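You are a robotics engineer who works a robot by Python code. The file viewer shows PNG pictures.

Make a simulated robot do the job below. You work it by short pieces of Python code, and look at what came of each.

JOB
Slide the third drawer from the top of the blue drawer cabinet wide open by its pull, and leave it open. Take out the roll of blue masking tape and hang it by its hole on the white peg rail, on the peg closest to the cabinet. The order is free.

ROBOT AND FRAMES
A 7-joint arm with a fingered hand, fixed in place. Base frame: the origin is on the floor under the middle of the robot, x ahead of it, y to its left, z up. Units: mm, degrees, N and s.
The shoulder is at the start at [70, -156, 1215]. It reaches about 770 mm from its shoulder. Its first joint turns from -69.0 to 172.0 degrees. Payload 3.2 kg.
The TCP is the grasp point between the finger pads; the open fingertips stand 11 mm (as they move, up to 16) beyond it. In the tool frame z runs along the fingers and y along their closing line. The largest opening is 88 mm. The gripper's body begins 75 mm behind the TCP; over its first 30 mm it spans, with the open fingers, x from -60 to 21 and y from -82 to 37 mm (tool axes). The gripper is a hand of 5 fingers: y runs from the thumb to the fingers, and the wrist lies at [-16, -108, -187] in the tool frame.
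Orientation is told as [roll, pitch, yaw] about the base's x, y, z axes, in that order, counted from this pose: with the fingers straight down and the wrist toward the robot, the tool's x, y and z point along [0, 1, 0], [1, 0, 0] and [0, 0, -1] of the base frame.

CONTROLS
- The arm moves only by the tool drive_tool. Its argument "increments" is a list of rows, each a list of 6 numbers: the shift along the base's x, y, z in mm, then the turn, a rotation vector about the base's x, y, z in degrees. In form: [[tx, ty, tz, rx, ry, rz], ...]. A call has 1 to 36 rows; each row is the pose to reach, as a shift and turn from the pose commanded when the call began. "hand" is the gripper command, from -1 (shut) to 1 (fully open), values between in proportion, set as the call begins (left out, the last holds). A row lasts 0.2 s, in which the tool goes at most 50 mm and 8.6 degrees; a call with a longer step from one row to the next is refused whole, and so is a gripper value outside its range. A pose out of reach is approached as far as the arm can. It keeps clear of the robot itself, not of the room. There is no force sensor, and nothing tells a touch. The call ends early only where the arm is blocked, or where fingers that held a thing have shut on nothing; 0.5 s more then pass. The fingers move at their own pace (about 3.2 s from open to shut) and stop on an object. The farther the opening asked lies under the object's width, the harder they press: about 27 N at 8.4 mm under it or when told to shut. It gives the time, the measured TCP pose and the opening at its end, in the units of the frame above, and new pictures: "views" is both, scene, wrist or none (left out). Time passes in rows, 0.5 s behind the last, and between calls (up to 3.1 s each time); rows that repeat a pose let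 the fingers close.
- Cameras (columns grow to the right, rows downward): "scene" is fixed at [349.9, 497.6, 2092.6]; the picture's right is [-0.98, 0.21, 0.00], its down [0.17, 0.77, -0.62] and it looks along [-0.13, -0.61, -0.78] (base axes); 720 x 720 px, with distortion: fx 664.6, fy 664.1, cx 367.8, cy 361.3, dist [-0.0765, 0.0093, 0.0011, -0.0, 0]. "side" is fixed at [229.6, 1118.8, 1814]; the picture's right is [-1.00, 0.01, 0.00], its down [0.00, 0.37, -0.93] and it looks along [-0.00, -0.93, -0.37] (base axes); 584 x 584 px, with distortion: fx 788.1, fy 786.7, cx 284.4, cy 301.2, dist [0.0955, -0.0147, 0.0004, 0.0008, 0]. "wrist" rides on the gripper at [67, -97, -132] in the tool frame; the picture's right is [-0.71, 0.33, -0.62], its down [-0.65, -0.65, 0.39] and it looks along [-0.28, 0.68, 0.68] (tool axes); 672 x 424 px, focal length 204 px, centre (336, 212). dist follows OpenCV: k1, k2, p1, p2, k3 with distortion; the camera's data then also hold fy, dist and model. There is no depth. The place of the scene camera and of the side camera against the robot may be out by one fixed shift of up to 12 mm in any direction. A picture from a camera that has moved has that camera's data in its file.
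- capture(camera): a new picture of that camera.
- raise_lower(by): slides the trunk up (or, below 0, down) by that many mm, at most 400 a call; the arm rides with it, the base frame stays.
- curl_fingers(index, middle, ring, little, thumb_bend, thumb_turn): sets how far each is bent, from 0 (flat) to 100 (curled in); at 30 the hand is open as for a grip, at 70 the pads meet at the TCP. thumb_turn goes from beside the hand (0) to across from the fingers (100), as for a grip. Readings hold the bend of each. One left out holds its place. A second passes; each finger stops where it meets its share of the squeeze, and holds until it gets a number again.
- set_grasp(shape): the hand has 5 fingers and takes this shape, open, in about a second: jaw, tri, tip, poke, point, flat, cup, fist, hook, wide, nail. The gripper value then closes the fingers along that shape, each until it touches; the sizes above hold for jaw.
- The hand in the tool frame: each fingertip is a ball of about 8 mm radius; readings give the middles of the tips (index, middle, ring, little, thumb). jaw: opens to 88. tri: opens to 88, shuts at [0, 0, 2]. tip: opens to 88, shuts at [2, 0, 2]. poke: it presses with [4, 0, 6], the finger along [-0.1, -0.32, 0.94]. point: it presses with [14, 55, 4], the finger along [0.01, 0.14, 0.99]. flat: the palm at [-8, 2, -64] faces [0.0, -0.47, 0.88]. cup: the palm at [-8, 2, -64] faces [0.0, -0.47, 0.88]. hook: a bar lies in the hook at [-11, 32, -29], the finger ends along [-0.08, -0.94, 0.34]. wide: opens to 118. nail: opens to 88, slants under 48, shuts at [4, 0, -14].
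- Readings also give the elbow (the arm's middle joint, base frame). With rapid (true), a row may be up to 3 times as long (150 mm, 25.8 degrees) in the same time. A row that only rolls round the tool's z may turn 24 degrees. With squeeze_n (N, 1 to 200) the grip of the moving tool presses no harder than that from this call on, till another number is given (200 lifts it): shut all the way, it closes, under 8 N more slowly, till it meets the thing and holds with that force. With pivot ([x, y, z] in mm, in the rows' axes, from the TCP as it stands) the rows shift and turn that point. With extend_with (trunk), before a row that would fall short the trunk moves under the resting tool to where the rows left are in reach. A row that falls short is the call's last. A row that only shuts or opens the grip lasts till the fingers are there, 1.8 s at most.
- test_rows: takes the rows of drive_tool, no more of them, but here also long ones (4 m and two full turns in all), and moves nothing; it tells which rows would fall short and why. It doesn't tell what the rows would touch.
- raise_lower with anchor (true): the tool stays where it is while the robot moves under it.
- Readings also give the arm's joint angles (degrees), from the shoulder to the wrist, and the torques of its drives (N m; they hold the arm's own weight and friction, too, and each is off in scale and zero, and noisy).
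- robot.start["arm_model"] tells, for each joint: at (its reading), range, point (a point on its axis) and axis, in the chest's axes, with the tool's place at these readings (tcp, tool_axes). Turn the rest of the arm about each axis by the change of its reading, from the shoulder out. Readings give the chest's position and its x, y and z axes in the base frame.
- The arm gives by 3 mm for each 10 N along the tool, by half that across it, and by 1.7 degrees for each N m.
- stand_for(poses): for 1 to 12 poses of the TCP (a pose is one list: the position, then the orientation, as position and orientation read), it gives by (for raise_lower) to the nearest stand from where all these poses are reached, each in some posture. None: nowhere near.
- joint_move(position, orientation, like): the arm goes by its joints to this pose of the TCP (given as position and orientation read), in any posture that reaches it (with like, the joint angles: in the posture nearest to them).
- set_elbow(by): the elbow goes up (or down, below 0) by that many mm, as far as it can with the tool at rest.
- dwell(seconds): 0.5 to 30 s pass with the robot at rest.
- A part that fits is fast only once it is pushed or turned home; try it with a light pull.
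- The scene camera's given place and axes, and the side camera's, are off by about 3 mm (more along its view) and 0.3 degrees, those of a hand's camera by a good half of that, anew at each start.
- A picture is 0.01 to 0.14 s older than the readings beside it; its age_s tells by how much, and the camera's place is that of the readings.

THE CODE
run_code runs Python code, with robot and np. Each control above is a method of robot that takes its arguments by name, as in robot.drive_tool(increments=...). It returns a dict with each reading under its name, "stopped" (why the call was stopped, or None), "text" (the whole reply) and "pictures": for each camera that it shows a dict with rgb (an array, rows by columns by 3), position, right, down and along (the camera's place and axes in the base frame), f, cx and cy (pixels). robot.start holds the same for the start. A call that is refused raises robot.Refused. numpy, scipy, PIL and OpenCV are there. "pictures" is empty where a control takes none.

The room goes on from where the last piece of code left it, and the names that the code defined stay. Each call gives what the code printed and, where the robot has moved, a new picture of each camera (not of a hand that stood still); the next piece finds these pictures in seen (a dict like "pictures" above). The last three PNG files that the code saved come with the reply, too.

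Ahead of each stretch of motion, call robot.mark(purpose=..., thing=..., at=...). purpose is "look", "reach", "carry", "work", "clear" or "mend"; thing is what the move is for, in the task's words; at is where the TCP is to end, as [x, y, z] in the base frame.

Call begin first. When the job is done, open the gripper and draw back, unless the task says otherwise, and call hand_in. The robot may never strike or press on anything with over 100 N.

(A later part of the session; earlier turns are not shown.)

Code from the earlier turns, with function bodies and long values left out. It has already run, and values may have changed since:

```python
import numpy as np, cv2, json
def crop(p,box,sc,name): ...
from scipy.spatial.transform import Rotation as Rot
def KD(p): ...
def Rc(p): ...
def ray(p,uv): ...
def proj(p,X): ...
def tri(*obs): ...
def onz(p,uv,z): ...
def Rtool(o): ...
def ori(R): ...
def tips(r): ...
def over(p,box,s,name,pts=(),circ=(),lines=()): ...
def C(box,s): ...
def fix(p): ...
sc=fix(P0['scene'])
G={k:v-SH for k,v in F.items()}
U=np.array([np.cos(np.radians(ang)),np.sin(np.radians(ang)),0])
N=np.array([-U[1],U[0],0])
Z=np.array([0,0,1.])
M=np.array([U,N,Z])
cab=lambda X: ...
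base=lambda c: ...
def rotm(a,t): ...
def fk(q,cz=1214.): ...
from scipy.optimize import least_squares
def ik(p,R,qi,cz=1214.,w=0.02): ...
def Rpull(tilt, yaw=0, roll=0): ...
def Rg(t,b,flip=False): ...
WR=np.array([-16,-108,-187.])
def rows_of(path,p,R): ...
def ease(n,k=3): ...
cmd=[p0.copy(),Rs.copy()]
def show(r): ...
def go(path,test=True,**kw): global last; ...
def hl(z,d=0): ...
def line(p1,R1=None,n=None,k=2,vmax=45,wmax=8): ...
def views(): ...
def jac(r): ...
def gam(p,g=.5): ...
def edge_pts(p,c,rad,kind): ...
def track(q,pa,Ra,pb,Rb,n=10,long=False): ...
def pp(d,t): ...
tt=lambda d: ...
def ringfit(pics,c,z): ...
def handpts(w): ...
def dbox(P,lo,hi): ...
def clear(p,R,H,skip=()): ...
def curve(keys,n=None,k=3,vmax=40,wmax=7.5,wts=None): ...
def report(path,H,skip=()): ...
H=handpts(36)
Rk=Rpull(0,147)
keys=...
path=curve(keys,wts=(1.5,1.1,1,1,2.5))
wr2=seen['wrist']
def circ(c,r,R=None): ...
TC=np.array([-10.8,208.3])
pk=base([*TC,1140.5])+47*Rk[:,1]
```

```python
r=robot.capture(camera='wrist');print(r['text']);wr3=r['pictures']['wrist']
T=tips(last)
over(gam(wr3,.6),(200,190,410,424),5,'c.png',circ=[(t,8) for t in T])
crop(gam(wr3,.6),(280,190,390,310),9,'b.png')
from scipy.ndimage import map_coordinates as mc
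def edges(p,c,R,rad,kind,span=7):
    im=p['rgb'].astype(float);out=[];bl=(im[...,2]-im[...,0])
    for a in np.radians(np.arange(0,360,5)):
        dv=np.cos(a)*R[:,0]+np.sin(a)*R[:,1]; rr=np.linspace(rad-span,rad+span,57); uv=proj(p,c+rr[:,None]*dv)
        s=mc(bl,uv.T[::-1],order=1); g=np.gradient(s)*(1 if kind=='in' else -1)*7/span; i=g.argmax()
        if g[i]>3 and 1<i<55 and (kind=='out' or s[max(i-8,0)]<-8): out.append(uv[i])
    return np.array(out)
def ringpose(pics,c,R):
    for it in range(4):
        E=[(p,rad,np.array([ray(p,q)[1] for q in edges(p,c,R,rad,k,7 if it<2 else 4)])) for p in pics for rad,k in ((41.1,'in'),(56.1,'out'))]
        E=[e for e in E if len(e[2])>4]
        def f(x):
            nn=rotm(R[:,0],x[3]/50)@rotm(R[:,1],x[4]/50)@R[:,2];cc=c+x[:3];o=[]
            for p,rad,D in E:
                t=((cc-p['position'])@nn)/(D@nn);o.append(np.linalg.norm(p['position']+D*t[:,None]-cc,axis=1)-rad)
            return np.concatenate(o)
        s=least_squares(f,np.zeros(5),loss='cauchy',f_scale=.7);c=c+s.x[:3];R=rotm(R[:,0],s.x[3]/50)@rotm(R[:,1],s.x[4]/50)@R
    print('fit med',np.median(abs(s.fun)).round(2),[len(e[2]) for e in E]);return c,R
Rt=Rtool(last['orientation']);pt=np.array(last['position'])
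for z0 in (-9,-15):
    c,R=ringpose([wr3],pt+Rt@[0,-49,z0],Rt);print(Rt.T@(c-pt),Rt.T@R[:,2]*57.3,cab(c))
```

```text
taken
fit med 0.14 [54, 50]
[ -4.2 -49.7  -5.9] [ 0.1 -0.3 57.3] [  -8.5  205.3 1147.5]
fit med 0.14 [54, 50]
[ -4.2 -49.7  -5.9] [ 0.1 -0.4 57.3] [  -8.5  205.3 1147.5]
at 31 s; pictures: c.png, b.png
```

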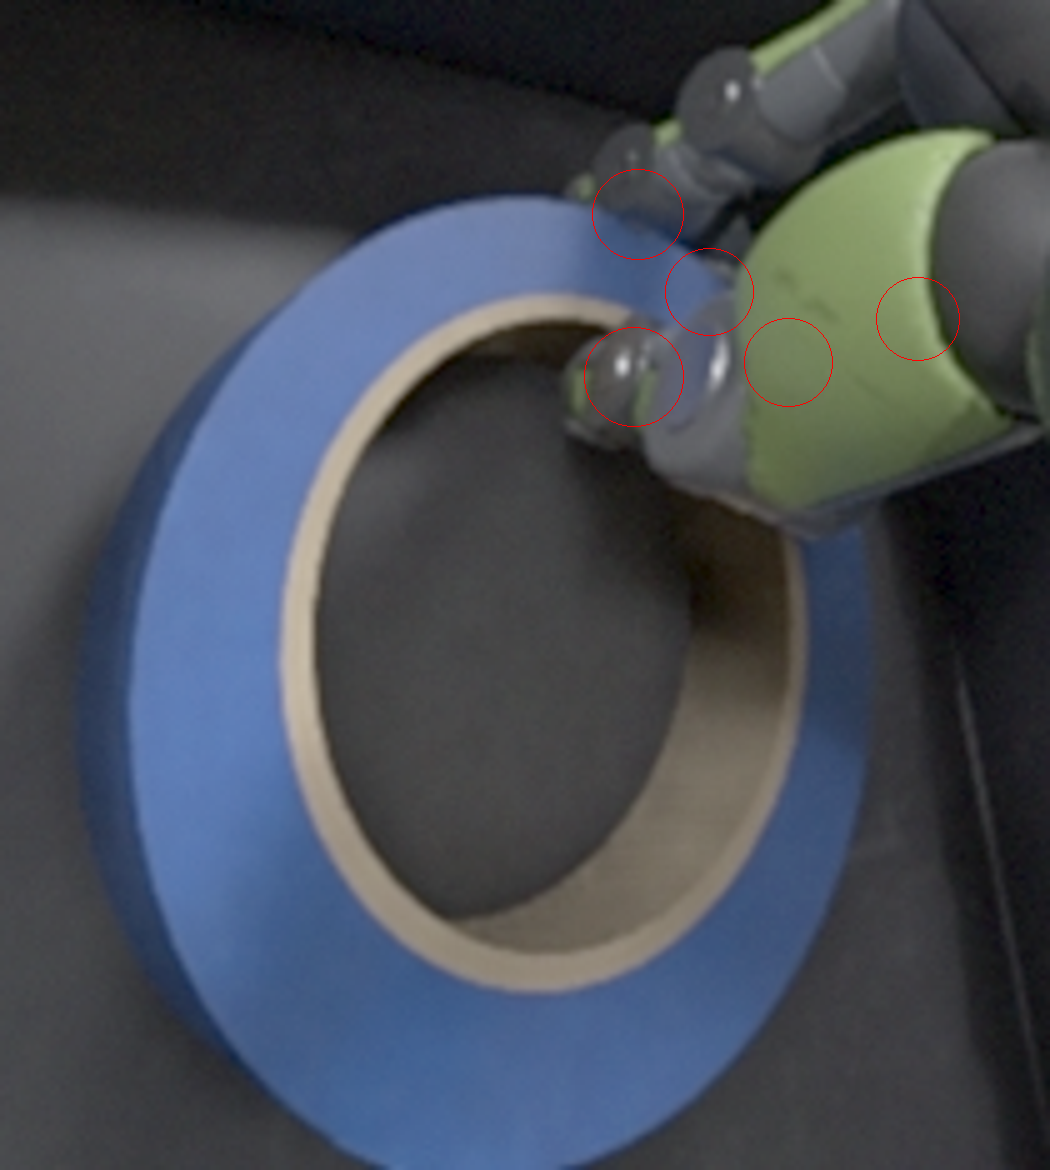

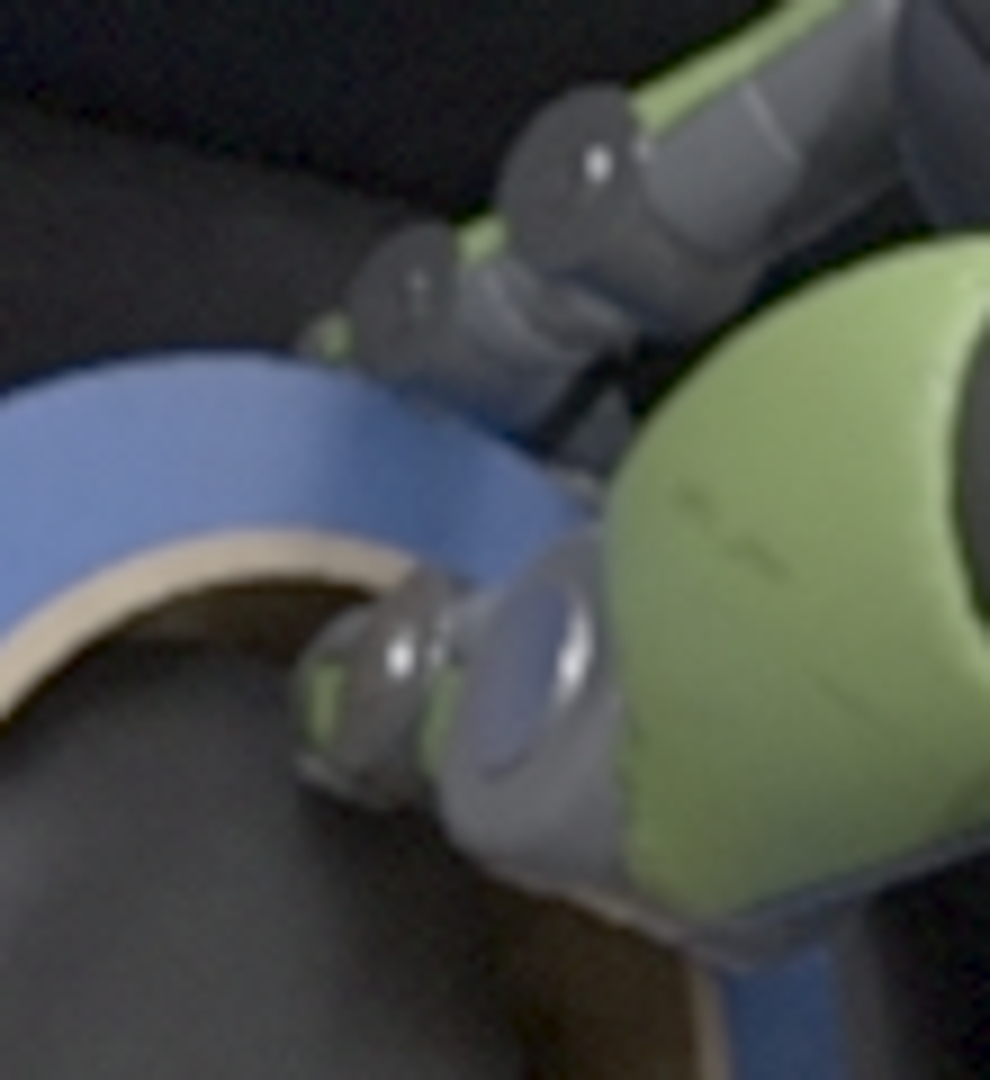

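```python
cT=np.array([-4.2,-49.7,-6.5])
def tapepts(cT,RT=np.eye(3)):
    a=np.radians(np.arange(0,360,15));return np.array([[*(cT+RT@[47*np.cos(t),47*np.sin(t),zz]),10.5] for t in a for zz in (7,18)])
HT=np.r_[handpts(20),tapepts(cT)]
PEG_T=np.array([-304.5,-312.7,1407.5]);PEG_B=np.array([-304.5,-391,1397.3])
Rh=rotm(U,np.radians(-85))@Rk
print(M@Rh)
cpre=PEG_T+[0,62,-2]
ppre=base(cpre)-Rh@cT;print('pre',cab(ppre),'wrist',cab(ppre+Rh@WR))
def segd(P,a,b):
    t=np.clip((P-a)@(b-a)/((b-a)@(b-a)),0,1);return np.linalg.norm(P-a-t[:,None]*(b-a),axis=1)
def report2(path,H):
    q=np.array(last['joint angles']);pl,Rl=cmd;cz=last['chest position'][2]
    for a,b in path:
        c=clear(a,b,H,('tape','floor'));q,e=ik(a,b,q,cz);_,_,J,_=fk(q,cz)
        P=a+H[:,:3]@b.T;r=H[:,3]
        c['chest']=(dbox(P,(-45,-100,cz-150),(125,70,cz+60))-r).min();c['head']=(dbox(P,(20,-110,cz+270),(145,110,cz+365))-r).min();c['upper']=(segd(P,J[1],J[3])-50-r).min()
        fa=cab(np.linspace(J[3],J[5],12));fc=(dbox(fa,(-143,-410,790),(141,1,1420))-45).min()
        k=min(c,key=c.get)
        print(cab(a),'step',round(np.linalg.norm(a-pl)),round(np.degrees(Rot.from_matrix(b@Rl.T).magnitude()),1),k,round(c[k]),'fore',round(fc),q.round(),round(e,1),'elb',cab(J[3]).round());pl,Rl=a,b
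    print(robot.test_rows(increments=rows_of(path,*cmd))['text'].split('\n')[0])
Rm=lambda t,yaw=0:rotm(Z,np.radians(yaw))@rotm(U,np.radians(-t))@Rk
keys=[(base([13,243,1250]),Rk),(base([-110,175,1320]),Rm(22,8)),(base([-255,20,1350]),Rm(55,10)),(base([-282,-130,1360]),Rm(77,3)),(ppre,Rh)]
path=curve(keys,vmax=36,wts=(1.5,1,1,1,1.1));report2(path,HT)
```

```text
[[-0.8  0.5  0. ]
 [ 0.   0.1 -1. ]
 [-0.5 -0.8 -0.1]]
pre [-281.  -253.3 1361.1] wrist [-326.4  -75.7 1476.3]
[  14.8  247.7 1149.3] step 9 0.0 front 16 fore 28 [115.  16.  86.  97. 131.  57. 153.] 0.0 elb [-294.   -1. 1320.]
[  14.7  247.5 1166.5] step 17 0.0 front 18 fore 29 [117.  16.  88.  95. 132.  59. 153.] 0.0 elb [-295.    2. 1325.]
[  14.5  246.8 1191.1] step 25 0.0 front 21 fore 31 [118.  15.  90.  92. 134.  62. 153.] 0.0 elb [-296.    6. 1333.]
[  14.1  245.8 1213.9] step 23 0.0 front 27 fore 33 [120.  15.  92.  89. 135.  66. 153.] 0.0 elb [-296.   11. 1340.]
[  13.5  244.4 1234.9] step 21 0.0 front 36 fore 35 [121.  14.  93.  86. 137.  68. 152.] 0.0 elb [-296.   15. 1346.]
[  12.3  242.4 1253.9] step 19 0.1 front 50 fore 37 [123.  13.  94.  83. 138.  71. 152.] 0.0 elb [-296.   20. 1352.]
[  -2.9  234.3 1272.4] step 25 2.8 front 69 fore 42 [125.  15.  96.  83. 139.  75. 152.] 0.0 elb [-305.   20. 1361.]
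[ -32.1  219.7 1289.9] step 37 5.5 h2 79 fore 52 [129.  18.  97.  86. 139.  81. 150.] 0.0 elb [-324.   18. 1371.]
[ -67.2  201.3 1305.3] step 43 6.7 h1 70 fore 72 [132.  23.  99.  90. 138.  86. 149.] 0.0 elb [-348.   14. 1380.]
[-100.2  181.8 1317. ] step 40 6.4 head 63 fore 93 [135.  28. 100.  94. 138.  92. 147.] 0.0 elb [-372.   10. 1385.]
[-126.6  162.7 1324.6] step 33 5.2 head 47 fore 111 [138.  32. 101.  97. 137.  95. 145.] 0.0 elb [-394.    6. 1386.]
[-154.1  141.3 1330.9] step 35 5.3 head 32 fore 130 [140.  37. 102. 101. 135.  99. 143.] 0.0 elb [-418.    2. 1383.]
[-181.9  117.7 1336.2] step 37 5.4 head 19 fore 149 [141.  43. 103. 105. 134. 103. 141.] 0.0 elb [-442.   -2. 1377.]
[-208.    92.2 1340.8] step 37 5.4 head 18 fore 166 [143.  48. 104. 108. 131. 107. 137.] 0.0 elb [-465.   -6. 1367.]
[-230.7   65.3 1344.7] step 35 5.4 head 11 fore 180 [144.  54. 105. 111. 128. 111. 132.] 0.0 elb [-486.   -9. 1356.]
[-248.    37.2 1348.1] step 33 5.3 head 8 fore 188 [144.  59. 106. 113. 124. 113. 126.] 0.0 elb [-502.  -11. 1343.]
[-258.7    8.1 1351.2] step 31 5.1 head 15 fore 190 [144.  62. 105. 115. 118. 115. 120.] 0.0 elb [-514.  -12. 1332.]
[-267.5  -24.4 1354.2] step 34 5.7 head 28 fore 187 [143.  66. 105. 116. 111. 115. 114.] 0.0 elb [-525.  -13. 1321.]
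[-274.8  -59.2 1356.8] step 36 5.9 head 44 fore 181 [142.  70. 103. 118. 103. 114. 107.] 0.0 elb [-536.  -14. 1308.]
[-280.   -94.5 1358.9] step 36 5.4 head 64 fore 173 [141.  73. 101. 118.  95. 112. 102.] 0.0 elb [-544.  -14. 1296.]
[-282.  -128.4 1360. ] step 34 4.0 cab 77 fore 165 [140.  75. 100. 118.  88. 108.  97.] 0.0 elb [-549.  -15. 1287.]
[-282.  -160.5 1360.4] step 32 2.9 cab 76 fore 158 [138.  77.  98. 116.  82. 104.  93.] 0.0 elb [-551.  -16. 1280.]
[-281.9 -192.1 1360.8] step 32 2.6 cab 75 fore 154 [136.  78.  96. 113.  77. 100.  89.] 0.0 elb [-551.  -17. 1276.]
[-281.6 -223.  1361. ] step 31 2.0 cab 74 fore 150 [135.  78.  94. 110.  74.  96.  86.] 0.0 elb [-550.  -18. 1274.]
[-281.2 -243.3 1361.1] step 20 0.9 cab 73 fore 148 [134.  77.  93. 107.  72.  93.  84.] 0.0 elb [-547.  -20. 1274.]
[-281.  -253.3 1361.1] step 10 0.3 cab 72 fore 146 [133.  77.  93. 105.  71.  92.  83.] 0.0 elb [-546.  -21. 1274.]
every row is in reach
at 31 s; pictures: scene, wrist, side
```

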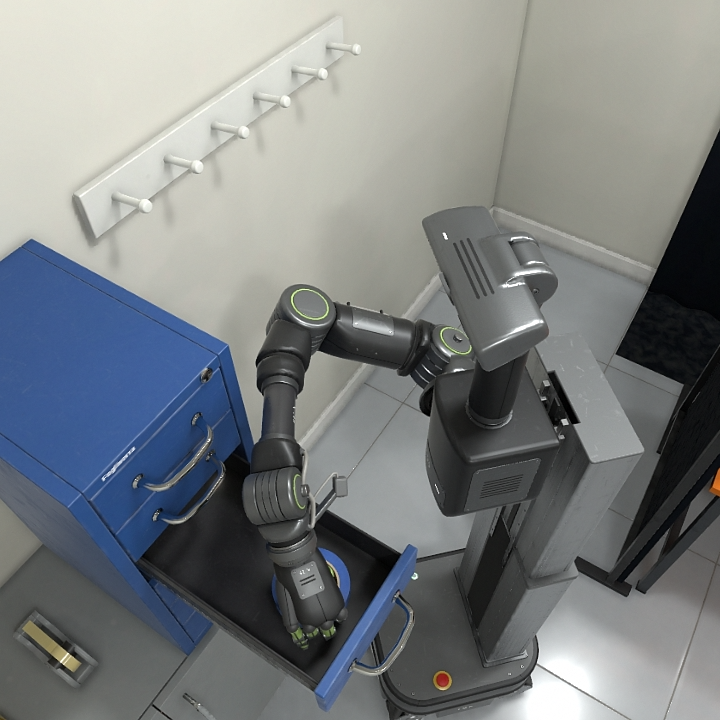

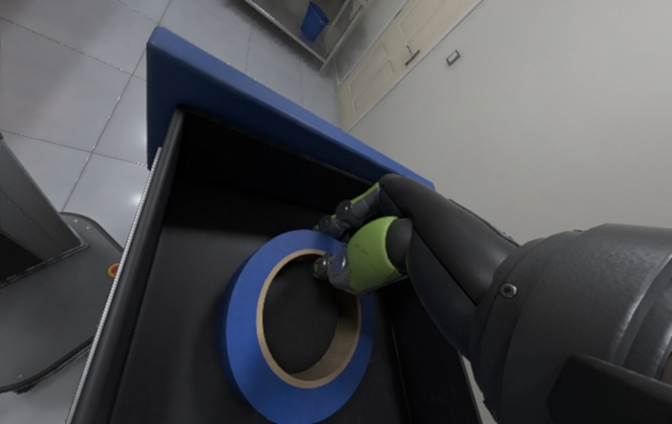

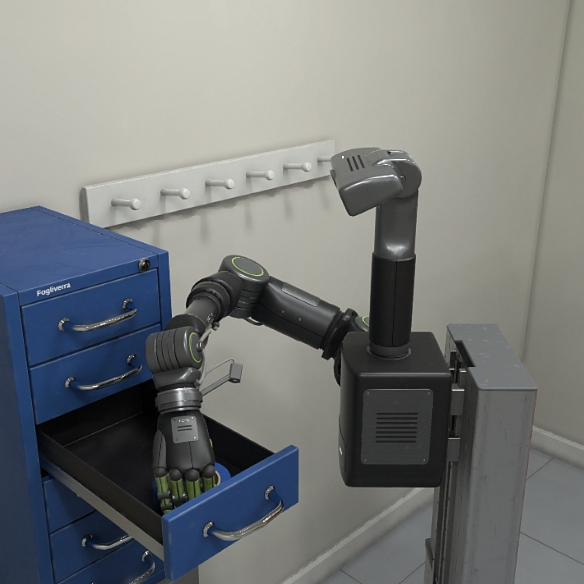

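```python
robot.mark(purpose='carry',thing='roll of blue masking tape',at=[float(x) for x in ppre])
r=go(line(base([12,242,1240]),n=7,k=3),views='wrist')
Rt=Rtool(last['orientation']);pt=np.array(last['position'])
c,R=ringpose([r['pictures']['wrist']],pt+Rt@cT,Rt);print(Rt.T@(c-pt),Rt.T@R[:,2]*57.3,cab(c))
keys=[(base([-110,165,1275]),Rm(22,12)),(base([-235,20,1295]),Rm(52,18)),(base([-275,-130,1335]),Rm(75,8)),(ppre,Rh)]
path=curve(keys,vmax=36,wts=(1,1,1,1.1));report2(path,HT)
views()
```

```text
stopped None t 32.8 cab [  13.1  244.  1240.5] err [1.1 2.  0.5] rot [ 0.2 -0.1  0.2] w 12.0
  q [122.1, 14.0, 93.3, 85.5, 137.6, 69.2, 152.2] tau [11.46, 2.02, 6.06, -3.63, 0.46, -0.6, -0.06] elbow [-300.9   18.  1349.4] chest 1215.3
  bend [67.0, 68.0, 71.0, 56.0, 63.0, 100.0] [[4.4, 11.6, 1.4], [-10.6, 9.3, 4.1], [-27.3, 4.2, 0.5], [-43.8, 25.1, -12.2], [0.0, -14.6, 2.2]]
fit med 0.15 [59, 54]
[  3.8 -49.9  -6.7] [-0.2  1.5 57.3] [ -17.1  204.1 1247.1]
[   2.   237.2 1243.3] step 12 2.0 wallR 46 fore 37 [123.  16.  93.  87. 137.  71. 152.] 0.0 elb [-304.   13. 1351.]
[ -17.7  227.1 1249.6] step 23 4.0 wallR 46 fore 42 [125.  19.  94.  90. 137.  74. 150.] 0.0 elb [-317.    9. 1356.]
[ -46.4  210.6 1258.5] step 34 5.9 wallR 52 fore 50 [127.  23.  96.  94. 137.  78. 148.] 0.0 elb [-338.    3. 1362.]
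[ -73.9  192.6 1266.4] step 34 5.7 h2 59 fore 60 [129.  27.  97.  98. 136.  82. 146.] 0.0 elb [-359.   -2. 1365.]
[ -99.9  173.2 1272.8] step 33 5.5 h2 61 fore 73 [131.  32.  98. 102. 136.  86. 143.] 0.0 elb [-381.   -7. 1367.]
[-124.8  152.4 1277.7] step 33 5.3 cab 49 fore 87 [133.  37.  99. 106. 135.  90. 141.] 0.0 elb [-404.  -12. 1365.]
[-150.3  129.5 1281.3] step 34 5.5 cab 32 fore 102 [134.  43. 100. 111. 133.  93. 138.] 0.0 elb [-429.  -17. 1359.]
[-175.2  104.7 1284.2] step 35 5.6 cab 22 fore 116 [136.  50. 101. 115. 131.  97. 134.] 0.0 elb [-456.  -20. 1350.]
[-198.2   78.6 1287. ] step 35 5.5 cab 22 fore 129 [137.  56. 103. 119. 129. 100. 129.] 0.0 elb [-482.  -22. 1337.]
[-218.1   51.3 1290.2] step 34 5.3 cab 31 fore 141 [137.  62. 104. 122. 126. 102. 123.] 0.0 elb [-505.  -22. 1323.]
[-233.5   23.4 1294.4] step 32 5.1 head 32 fore 150 [137.  67. 104. 124. 122. 105. 117.] 0.0 elb [-522.  -20. 1309.]
[-245.3   -5.9 1300.6] step 32 5.1 head 40 fore 156 [138.  71. 104. 124. 117. 106. 112.] 0.0 elb [-535.  -18. 1298.]
[-256.   -37.4 1309. ] step 34 5.7 head 51 fore 162 [138.  75. 104. 125. 111. 107. 106.] 0.0 elb [-546.  -16. 1288.]
[-264.9  -69.9 1318.5] step 35 5.8 head 65 fore 165 [137.  77. 103. 124. 103. 107. 102.] 0.0 elb [-554.  -14. 1279.]
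[-271.6 -102.4 1327.9] step 34 5.4 cab 72 fore 165 [137.  79. 102. 123.  96. 105.  97.] 0.0 elb [-558.  -13. 1273.]
[-275.3 -133.7 1335.9] step 33 4.3 cab 74 fore 162 [136.  80. 100. 121.  90. 104.  94.] 0.0 elb [-559.  -13. 1270.]
[-277.5 -164.2 1342.8] step 31 3.6 cab 74 fore 159 [135.  80.  99. 118.  84. 101.  90.] 0.0 elb [-558.  -14. 1268.]
[-279.3 -194.3 1349.4] step 31 3.3 cab 75 fore 155 [134.  80.  98. 114.  79.  98.  87.] 0.0 elb [-556.  -16. 1268.]
[-280.5 -224.  1355.5] step 30 2.9 cab 74 fore 151 [132.  79.  96. 110.  74.  95.  85.] 0.0 elb [-552.  -18. 1270.]
[-280.9 -243.6 1359.3] step 20 1.7 cab 73 fore 148 [132.  78.  95. 107.  72.  93.  83.] 0.0 elb [-548.  -20. 1271.]
[-281.  -253.3 1361.1] step 10 0.8 cab 72 fore 146 [131.  77.  95. 105.  71.  92.  83.] 0.0 elb [-545.  -21. 1273.]
every row is in reach
scene box 200 476
side box 75 329
at 33 s; pictures: scene, wrist, side, a.png, b.png
```

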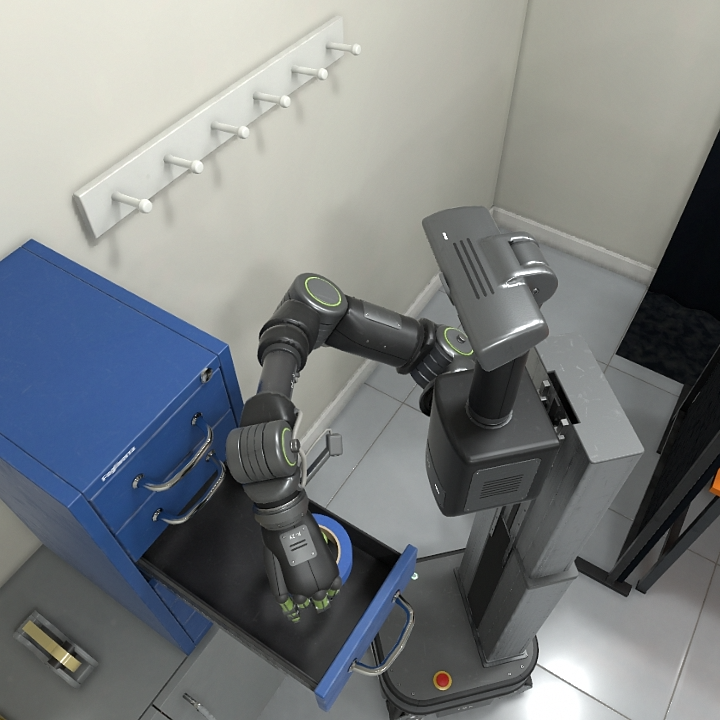

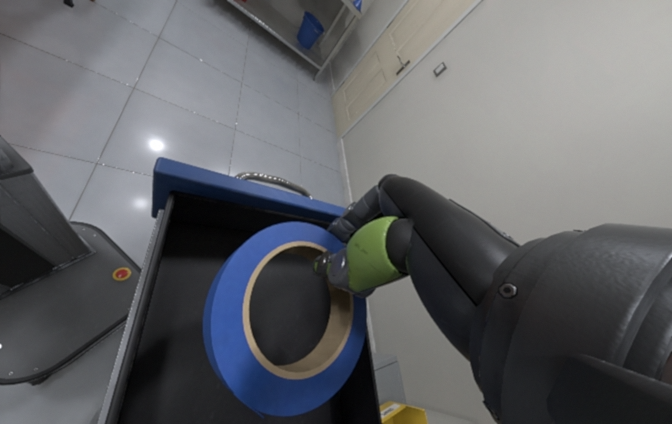

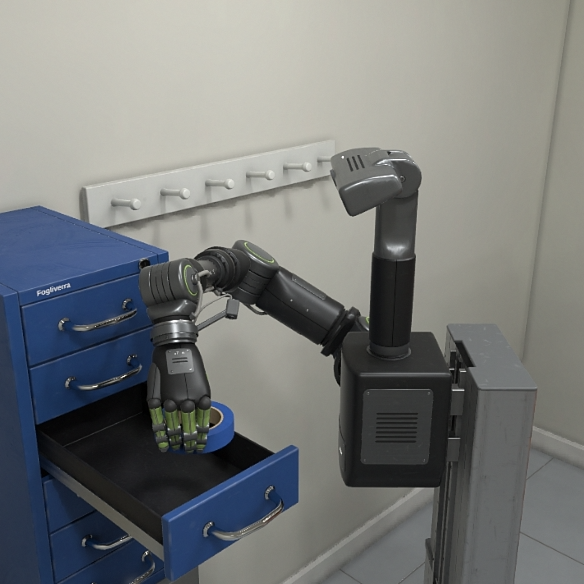

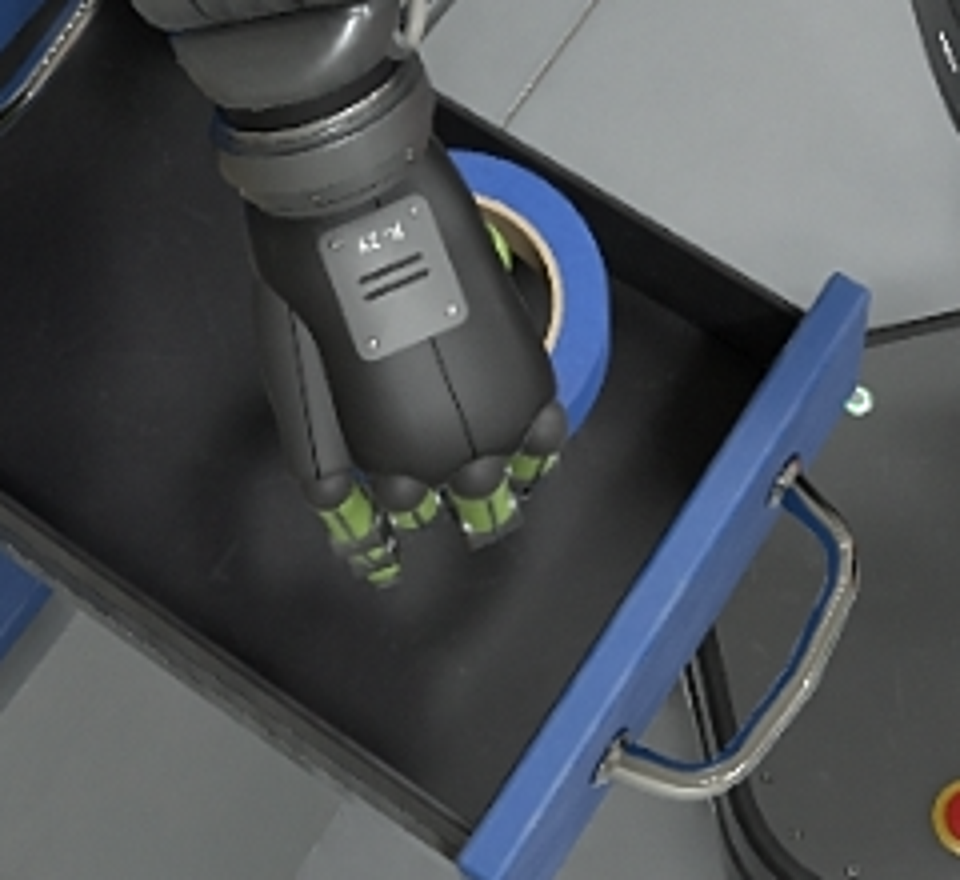

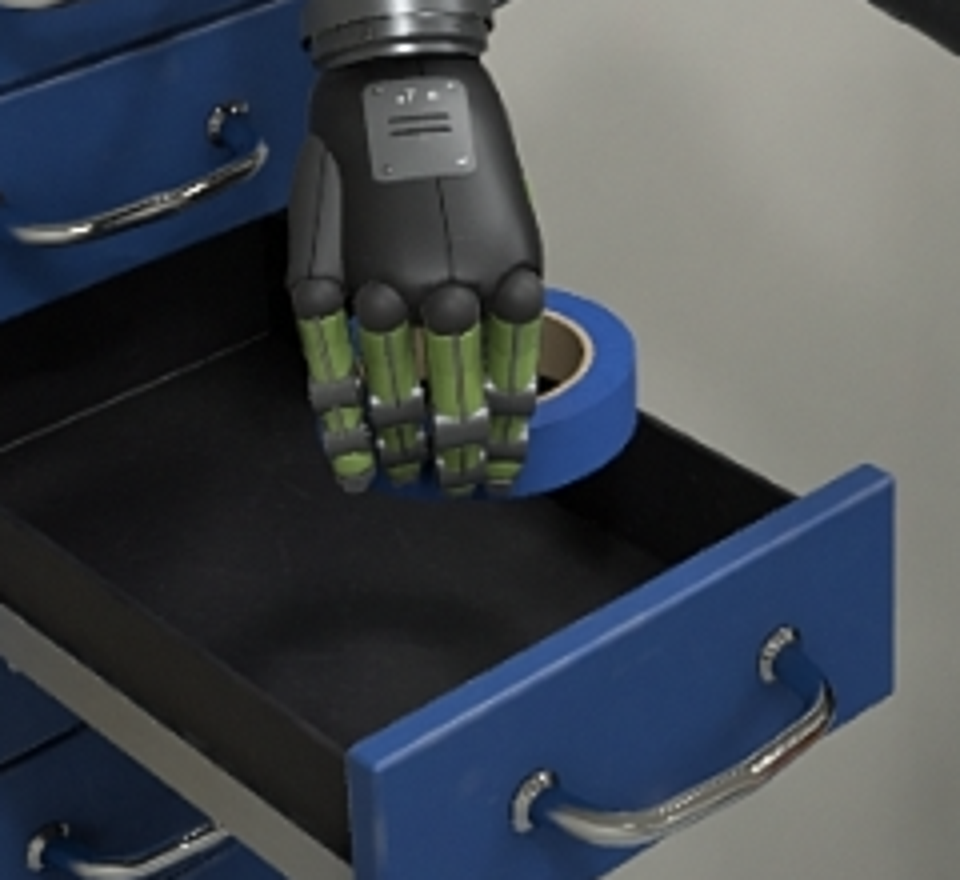

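```python
c,R=ringpose([seen['wrist']],pt+Rt@[3.8,-49.9,-6.7],Rt);cT=Rt.T@(c-pt);print(cT,Rt.T@R[:,2]*57.3)
HT=np.r_[handpts(24),tapepts(cT)]
Rm=lambda t,yaw=0,roll=147:rotm(Z,np.radians(yaw))@rotm(U,np.radians(-t))@Rpull(0,roll)
Rh=Rm(85,0,177);ppre=base(cpre)-Rh@cT
keys=[(base([-115,172,1272]),Rm(22,11,152)),(base([-248,25,1285]),Rm(52,16,165)),(base([-290,-130,1328]),Rm(75,7,174)),(ppre,Rh)]
path=curve(keys,vmax=33,wmax=6.5,wts=(1,1,1,1.1));report2(path,HT)
```

```text
fit med 0.16 [58, 56]
[  3.8 -50.   -6.9] [ 0.2  1.4 57.3]
[   2.4  238.2 1242.9] step 11 1.9 wallR 42 fore 37 [123.  16.  94.  87. 137.  70. 152.] 0.0 elb [-304.   13. 1351.]
[ -16.6  230.1 1248.5] step 21 3.9 wallR 44 fore 42 [124.  18.  94.  90. 137.  73. 150.] 0.0 elb [-316.    9. 1355.]
[ -44.3  216.6 1256.4] step 32 5.8 wallR 49 fore 50 [126.  22.  96.  94. 137.  77. 148.] 0.0 elb [-334.    4. 1361.]
[ -70.9  201.7 1263.4] step 31 5.7 wallR 55 fore 59 [128.  26.  97.  98. 137.  82. 145.] 0.0 elb [-352.   -1. 1364.]
[ -96.3  185.5 1268.9] step 31 5.6 wallR 62 fore 70 [130.  30.  98. 101. 137.  86. 143.] 0.0 elb [-370.   -5. 1366.]
[-120.2  168.  1272.7] step 30 5.5 cab 65 fore 81 [131.  34.  99. 104. 136.  90. 140.] 0.0 elb [-388.   -9. 1366.]
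[-144.3  148.7 1275.2] step 31 5.8 cab 50 fore 93 [133.  38. 101. 108. 136.  94. 136.] 0.0 elb [-407.  -13. 1363.]
[-168.5  127.3 1277. ] step 32 6.0 cab 37 fore 105 [134.  43. 102. 112. 135.  98. 132.] 0.0 elb [-427.  -18. 1358.]
[-191.8  104.3 1278.5] step 33 5.9 cab 32 fore 117 [134.  48. 103. 116. 133. 103. 126.] 0.0 elb [-448.  -21. 1350.]
[-213.2   80.1 1279.9] step 32 5.6 cab 33 fore 127 [135.  53. 104. 119. 131. 106. 121.] 0.0 elb [-469.  -23. 1340.]
[-231.5   55.  1281.8] step 31 5.1 head 37 fore 133 [135.  58. 105. 121. 129. 110. 115.] 0.0 elb [-487.  -24. 1330.]
[-246.    29.4 1284.4] step 29 4.6 head 34 fore 137 [135.  62. 105. 123. 125. 113. 110.] 0.0 elb [-502.  -24. 1320.]
[-257.     2.9 1289. ] step 29 4.6 head 38 fore 138 [138.  65. 102. 123. 120. 115. 104.] 0.0 elb [-515.  -21. 1314.]
[-267.1  -25.7 1296.4] step 31 5.0 head 44 fore 139 [146.  68.  93. 123. 115. 115.  97.] 0.0 elb [-532.  -14. 1314.]
[-275.8  -55.4 1305.5] step 32 5.1 head 55 fore 138 [152.  70.  85. 123. 109. 115.  91.] 0.0 elb [-542.   -8. 1312.]
[-283.   -85.5 1315.2] step 32 4.9 head 69 fore 135 [154.  72.  81. 121. 102. 115.  85.] 0.0 elb [-547.   -7. 1308.]
[-288.2 -115.  1324.1] step 31 4.2 head 87 fore 131 [154.  72.  80. 119.  95. 115.  80.] 0.0 elb [-548.   -8. 1304.]
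[-291.4 -143.4 1331.3] step 29 3.4 cab 94 fore 126 [153.  73.  78. 117.  89. 114.  75.] 0.0 elb [-547.   -9. 1303.]
[-294.  -171.3 1337.9] step 29 3.1 cab 95 fore 123 [152.  72.  76. 114.  83. 112.  71.] 0.0 elb [-545.  -11. 1302.]
[-296.1 -198.9 1344.1] step 28 2.9 cab 95 fore 119 [151.  72.  75. 110.  78. 109.  68.] 0.0 elb [-542.  -12. 1303.]
[-297.5 -226.2 1349.9] step 28 2.6 cab 95 fore 116 [150.  71.  73. 106.  74. 107.  65.] 0.0 elb [-538.  -14. 1305.]
[-298.  -244.2 1353.6] step 18 1.6 cab 94 fore 113 [149.  69.  72. 102.  71. 105.  64.] 0.0 elb [-534.  -15. 1307.]
[-298.1 -253.2 1355.4] step 9 0.7 cab 93 fore 111 [149.  69.  72. 101.  70. 103.  63.] 0.0 elb [-531.  -16. 1309.]
every row is in reach
at 33 s; pictures: scene, wrist, side
```

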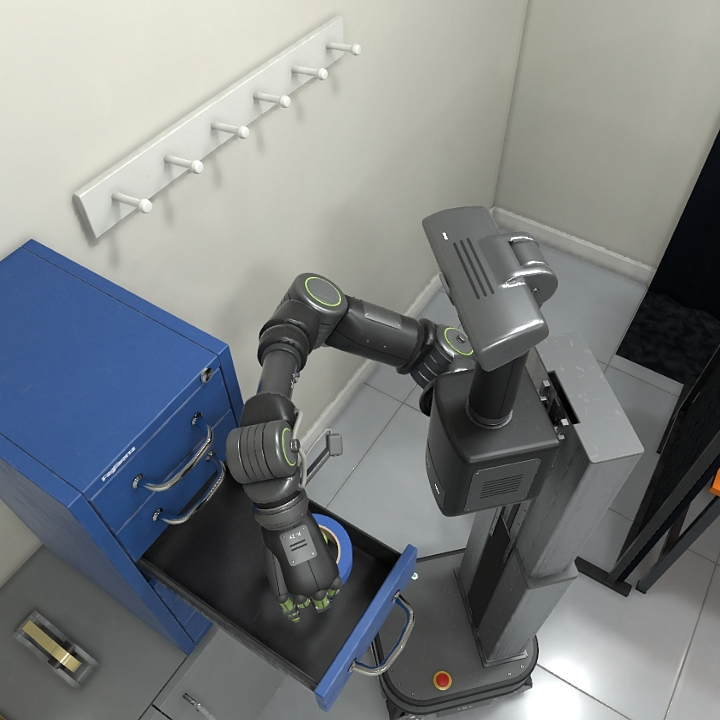

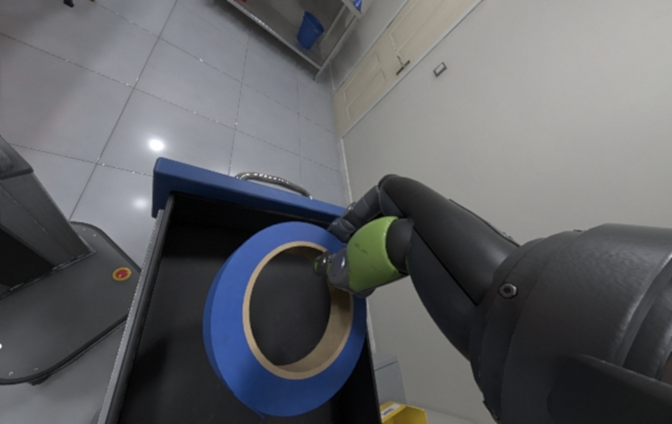

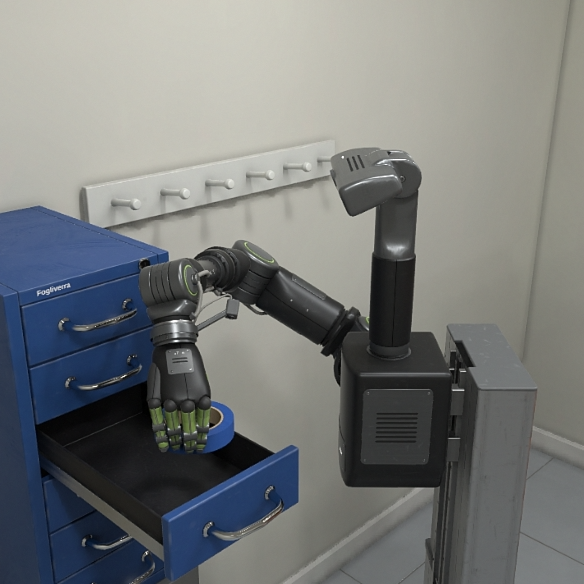

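```python
Rh=Rm(85,0,170);ppre=base(cpre)-Rh@cT
keys=[(base([-115,172,1272]),Rm(22,11,148)),(base([-245,25,1285]),Rm(52,17,152)),(base([-284,-130,1326]),Rm(75,9,161)),(ppre,Rh)]
path=curve(keys,vmax=33,wmax=6.5,wts=(1,1,1,1.1))
cl=min(min(clear(a,b,HT,('tape','floor')).values()) for a,b in path);print(cl);assert cl>25
robot.mark(purpose='carry',thing='roll of blue masking tape',at=[float(x) for x in ppre])
go(path);views()
Rt=Rtool(last['orientation']);pt=np.array(last['position'])
wr4=robot.capture(camera='wrist')['pictures']['wrist']
c,R=ringpose([wr4],pt+Rt@cT,Rt);print(Rt.T@(c-pt),Rt.T@R[:,2]*57.3,cab(c))
over(wr4,(100,150,420,424),4,'c.png',lines=[np.array([base(PEG_T+[k*-126,0,0]),base(PEG_B+[k*-126,0,0])]) for k in range(2)])
```

```text
36.27963530954751
stopped None t 37.9 cab [-294.1 -253.2 1356.7] err [-2.   0.1  0.2] rot [ 0.  -0.1 -0.1] w 7.0
  q [131.3, 70.4, 93.3, 101.1, 66.4, 105.3, 66.5] tau [8.49, -4.77, 5.08, -0.81, -0.86, -0.65, -0.04] elbow [-523.4  -27.9 1287. ] chest 1215.0
  bend [67.0, 67.0, 71.0, 56.0, 64.0, 100.0] [[11.2, 10.6, 1.6], [-10.6, 9.3, 4.1], [-28.2, 5.6, -0.2], [-43.8, 25.1, -12.2], [-1.5, -15.0, 2.1]]
scene box 55 135
side box 32 125
fit med 0.28 [60, 49]
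[ -0.9 -49.4  -6.3] [-1.3 -0.1 57.3] [-301.9 -251.2 1405.8]
at 38 s; pictures: scene, wrist, side, a.png, b.png, c.png
```

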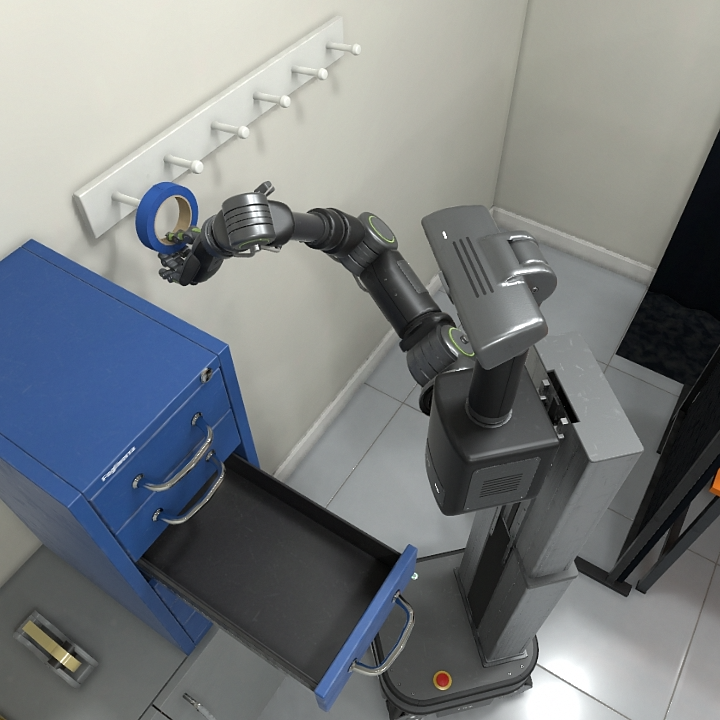

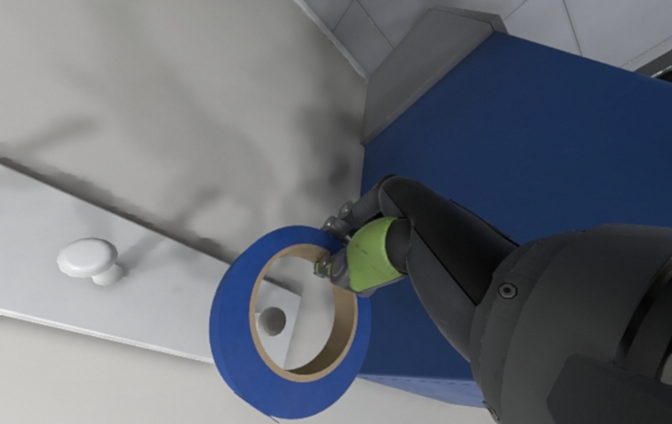

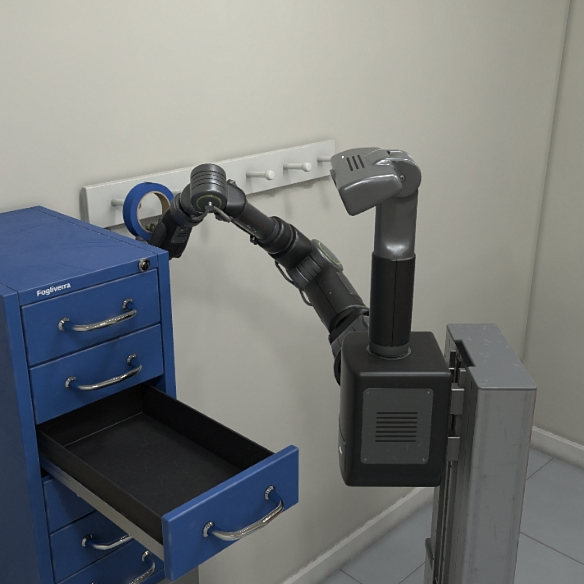

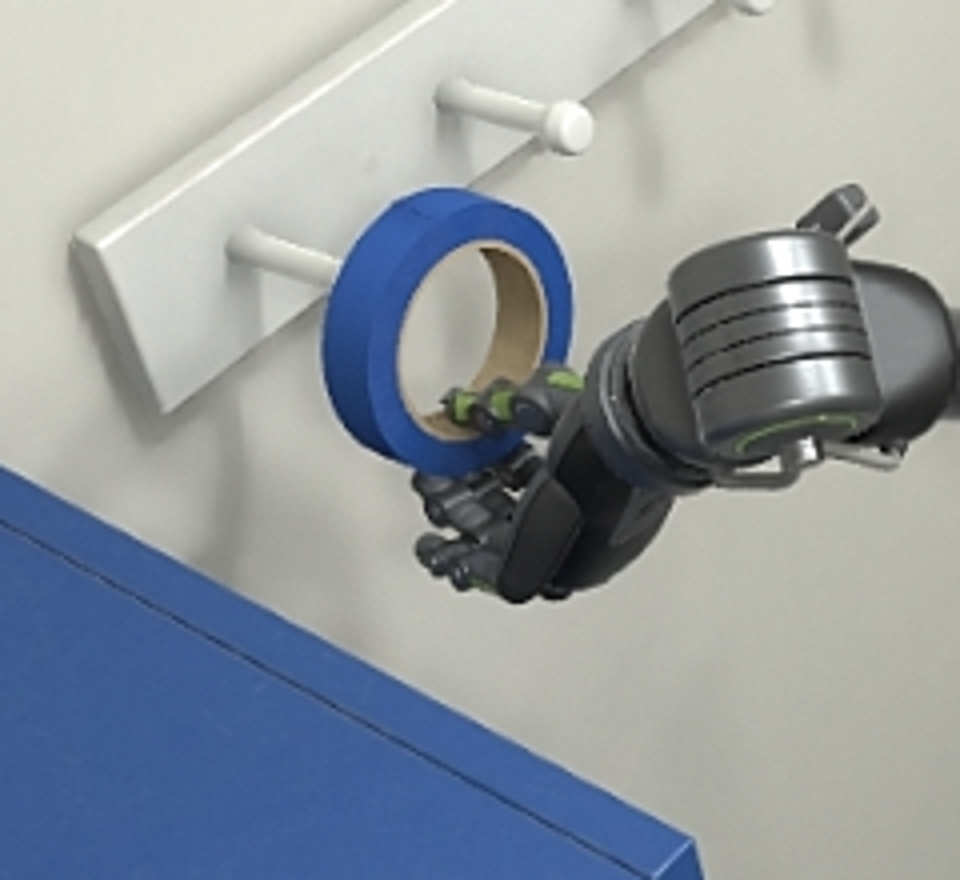

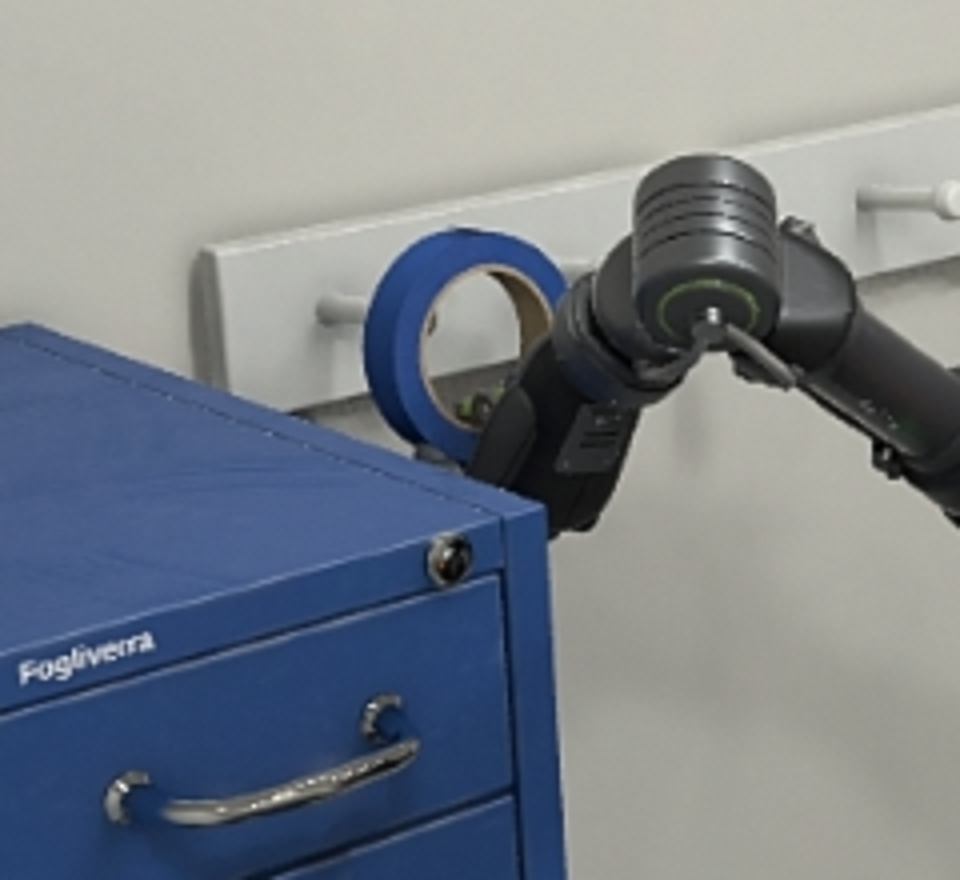

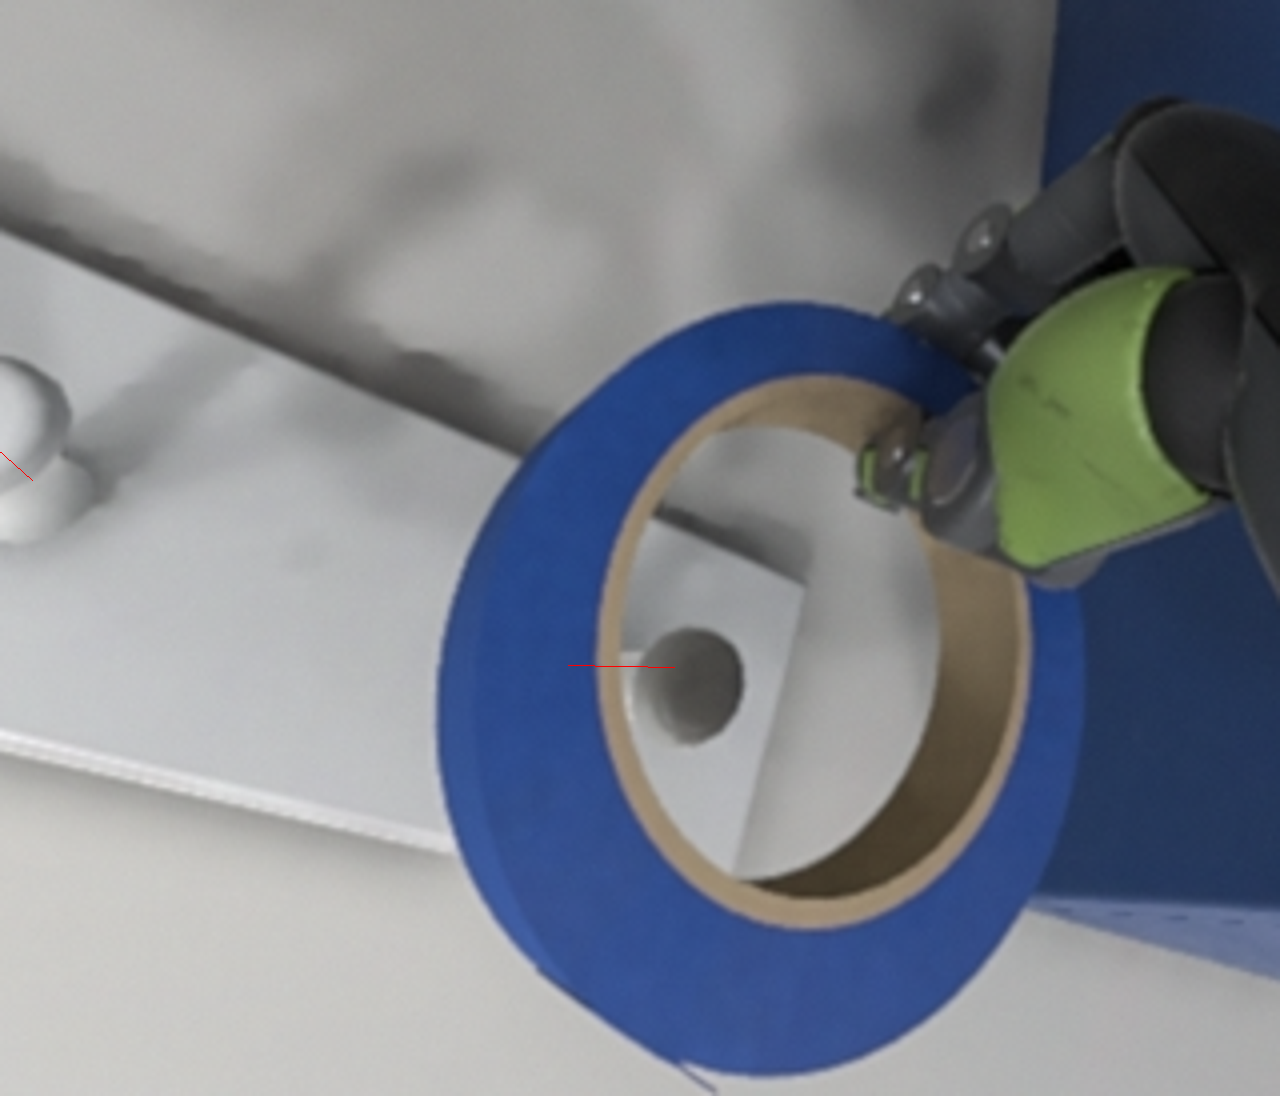

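```python
def onn(p,uv,n):
    o,d=ray(p,uv);o=cab(o);d=M@d;return o+d*(n-o[1])/d[1]
print('p1 base',onn(wr4,(272.1,320.9),-391),'p2 base',onn(wr4,(108,274),-391),'p2 tip',onn(wr4,(84.5,256.5),-313))
c2,R2=ringpose([fix(seen['scene']),fix(seen['side'])],c,R);print('ring by fixed',cab(c2),'by wrist',cab(c),'diff',cab(c)-cab(c2),M@R2[:,2]*57.3,M@R[:,2]*57.3)
print('peg1 corrected',cab(G['p1tip'])+cab(c)-cab(c2),cab(G['p1base'])+cab(c)-cab(c2))
crop(sc,(100,180,165,225),14,'a.png');crop(wr4,(40,220,150,300),8,'c.png')
print((G['p1tip']-sc['position'])@sc['along']/sc['f'])
```

```text
p1 base [-267.9 -391.  1391.7] p2 base [-428.  -391.  1400.3] p2 tip [-427.8 -313.  1411. ]
fit med 0.41 [7, 30, 13]
ring by fixed [-305.  -260.1 1401.1] by wrist [-301.9 -251.2 1405.8] diff [3.2 8.9 4.7] [ -3.7 -56.8  -6.9] [  1.2 -57.1  -4.7]
peg1 corrected [-300.6 -303.7 1411.7] [-300.2 -381.9 1401.5]
1.6165271409613233
at 38 s; pictures: a.png, c.png
```

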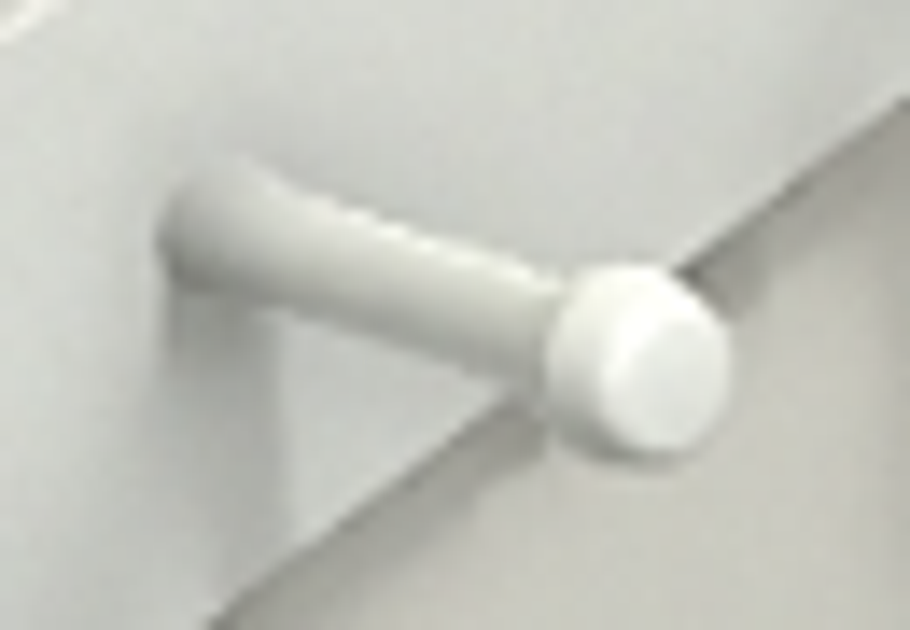

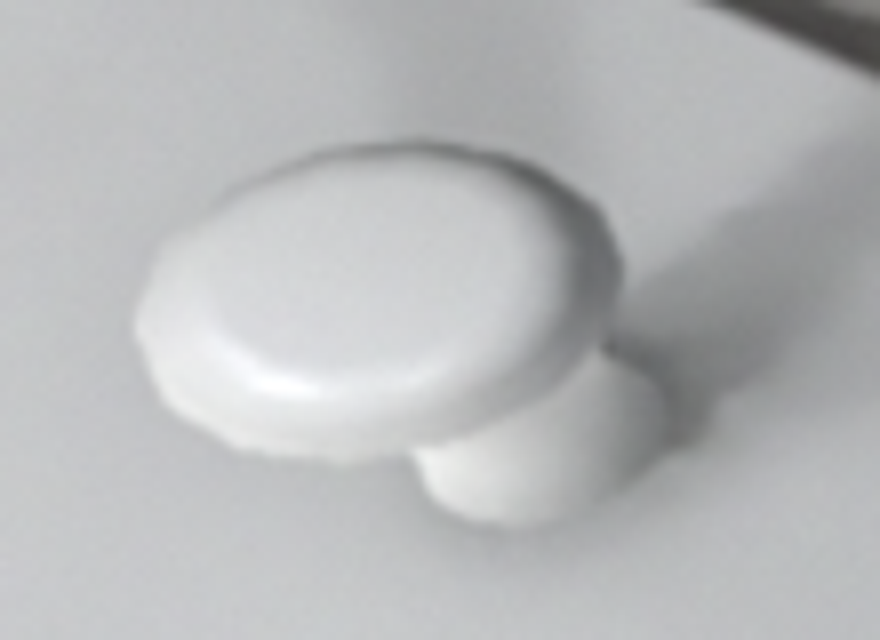

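```python
for n in (-304,-308,-312,-316):
    a=onn(wr4,(272.1,320.9),n-3);b=onn(wr4,(87.3,254),n);print(n,a,b,a[0]-b[0])
W=C((100,150),4)
for n in (-385,-390,-395): print('rail',onn(wr4,W(805,586),n),onn(wr4,W(300,826),n),onn(wr4,W(300,362),n))
print('rail fixed',onn(sc,(96.4,237.6),-393),cab(G['railTL']))
over(fix(seen['scene']),(120,170,220,270),9,'a.png',lines=[circ(c,41.1,R),circ(c,56.1,R)])
over(fix(seen['side']),(110,170,190,250),11,'b.png',lines=[circ(c,41.1,R),circ(c,56.1,R)])
```

```text
-304 [-302.2 -307.  1411. ] [-425.3 -304.  1411.4] 123.10220628138796
-308 [-300.6 -311.  1410.1] [-426.4 -308.  1410.4] 125.86850887298704
-312 [-298.9 -315.  1409.1] [-427.6 -312.  1409.5] 128.63481146458616
-316 [-297.3 -319.  1408.2] [-428.7 -316.  1408.6] 131.40111405618524
rail [-241.7 -385.  1353.3] [-346.3 -385.  1443.5] [-404.5 -385.  1352.9]
rail [-239.1 -390.  1351.4] [-345.7 -390.  1443.3] [-405.1 -390.  1351. ]
rail [-236.5 -395.  1349.5] [-345.1 -395.  1443.2] [-405.6 -395.  1349.1]
rail fixed [-243.1 -393.  1347.9] [-242.7 -394.4 1435.2]
at 38 s; pictures: a.png, b.png
```

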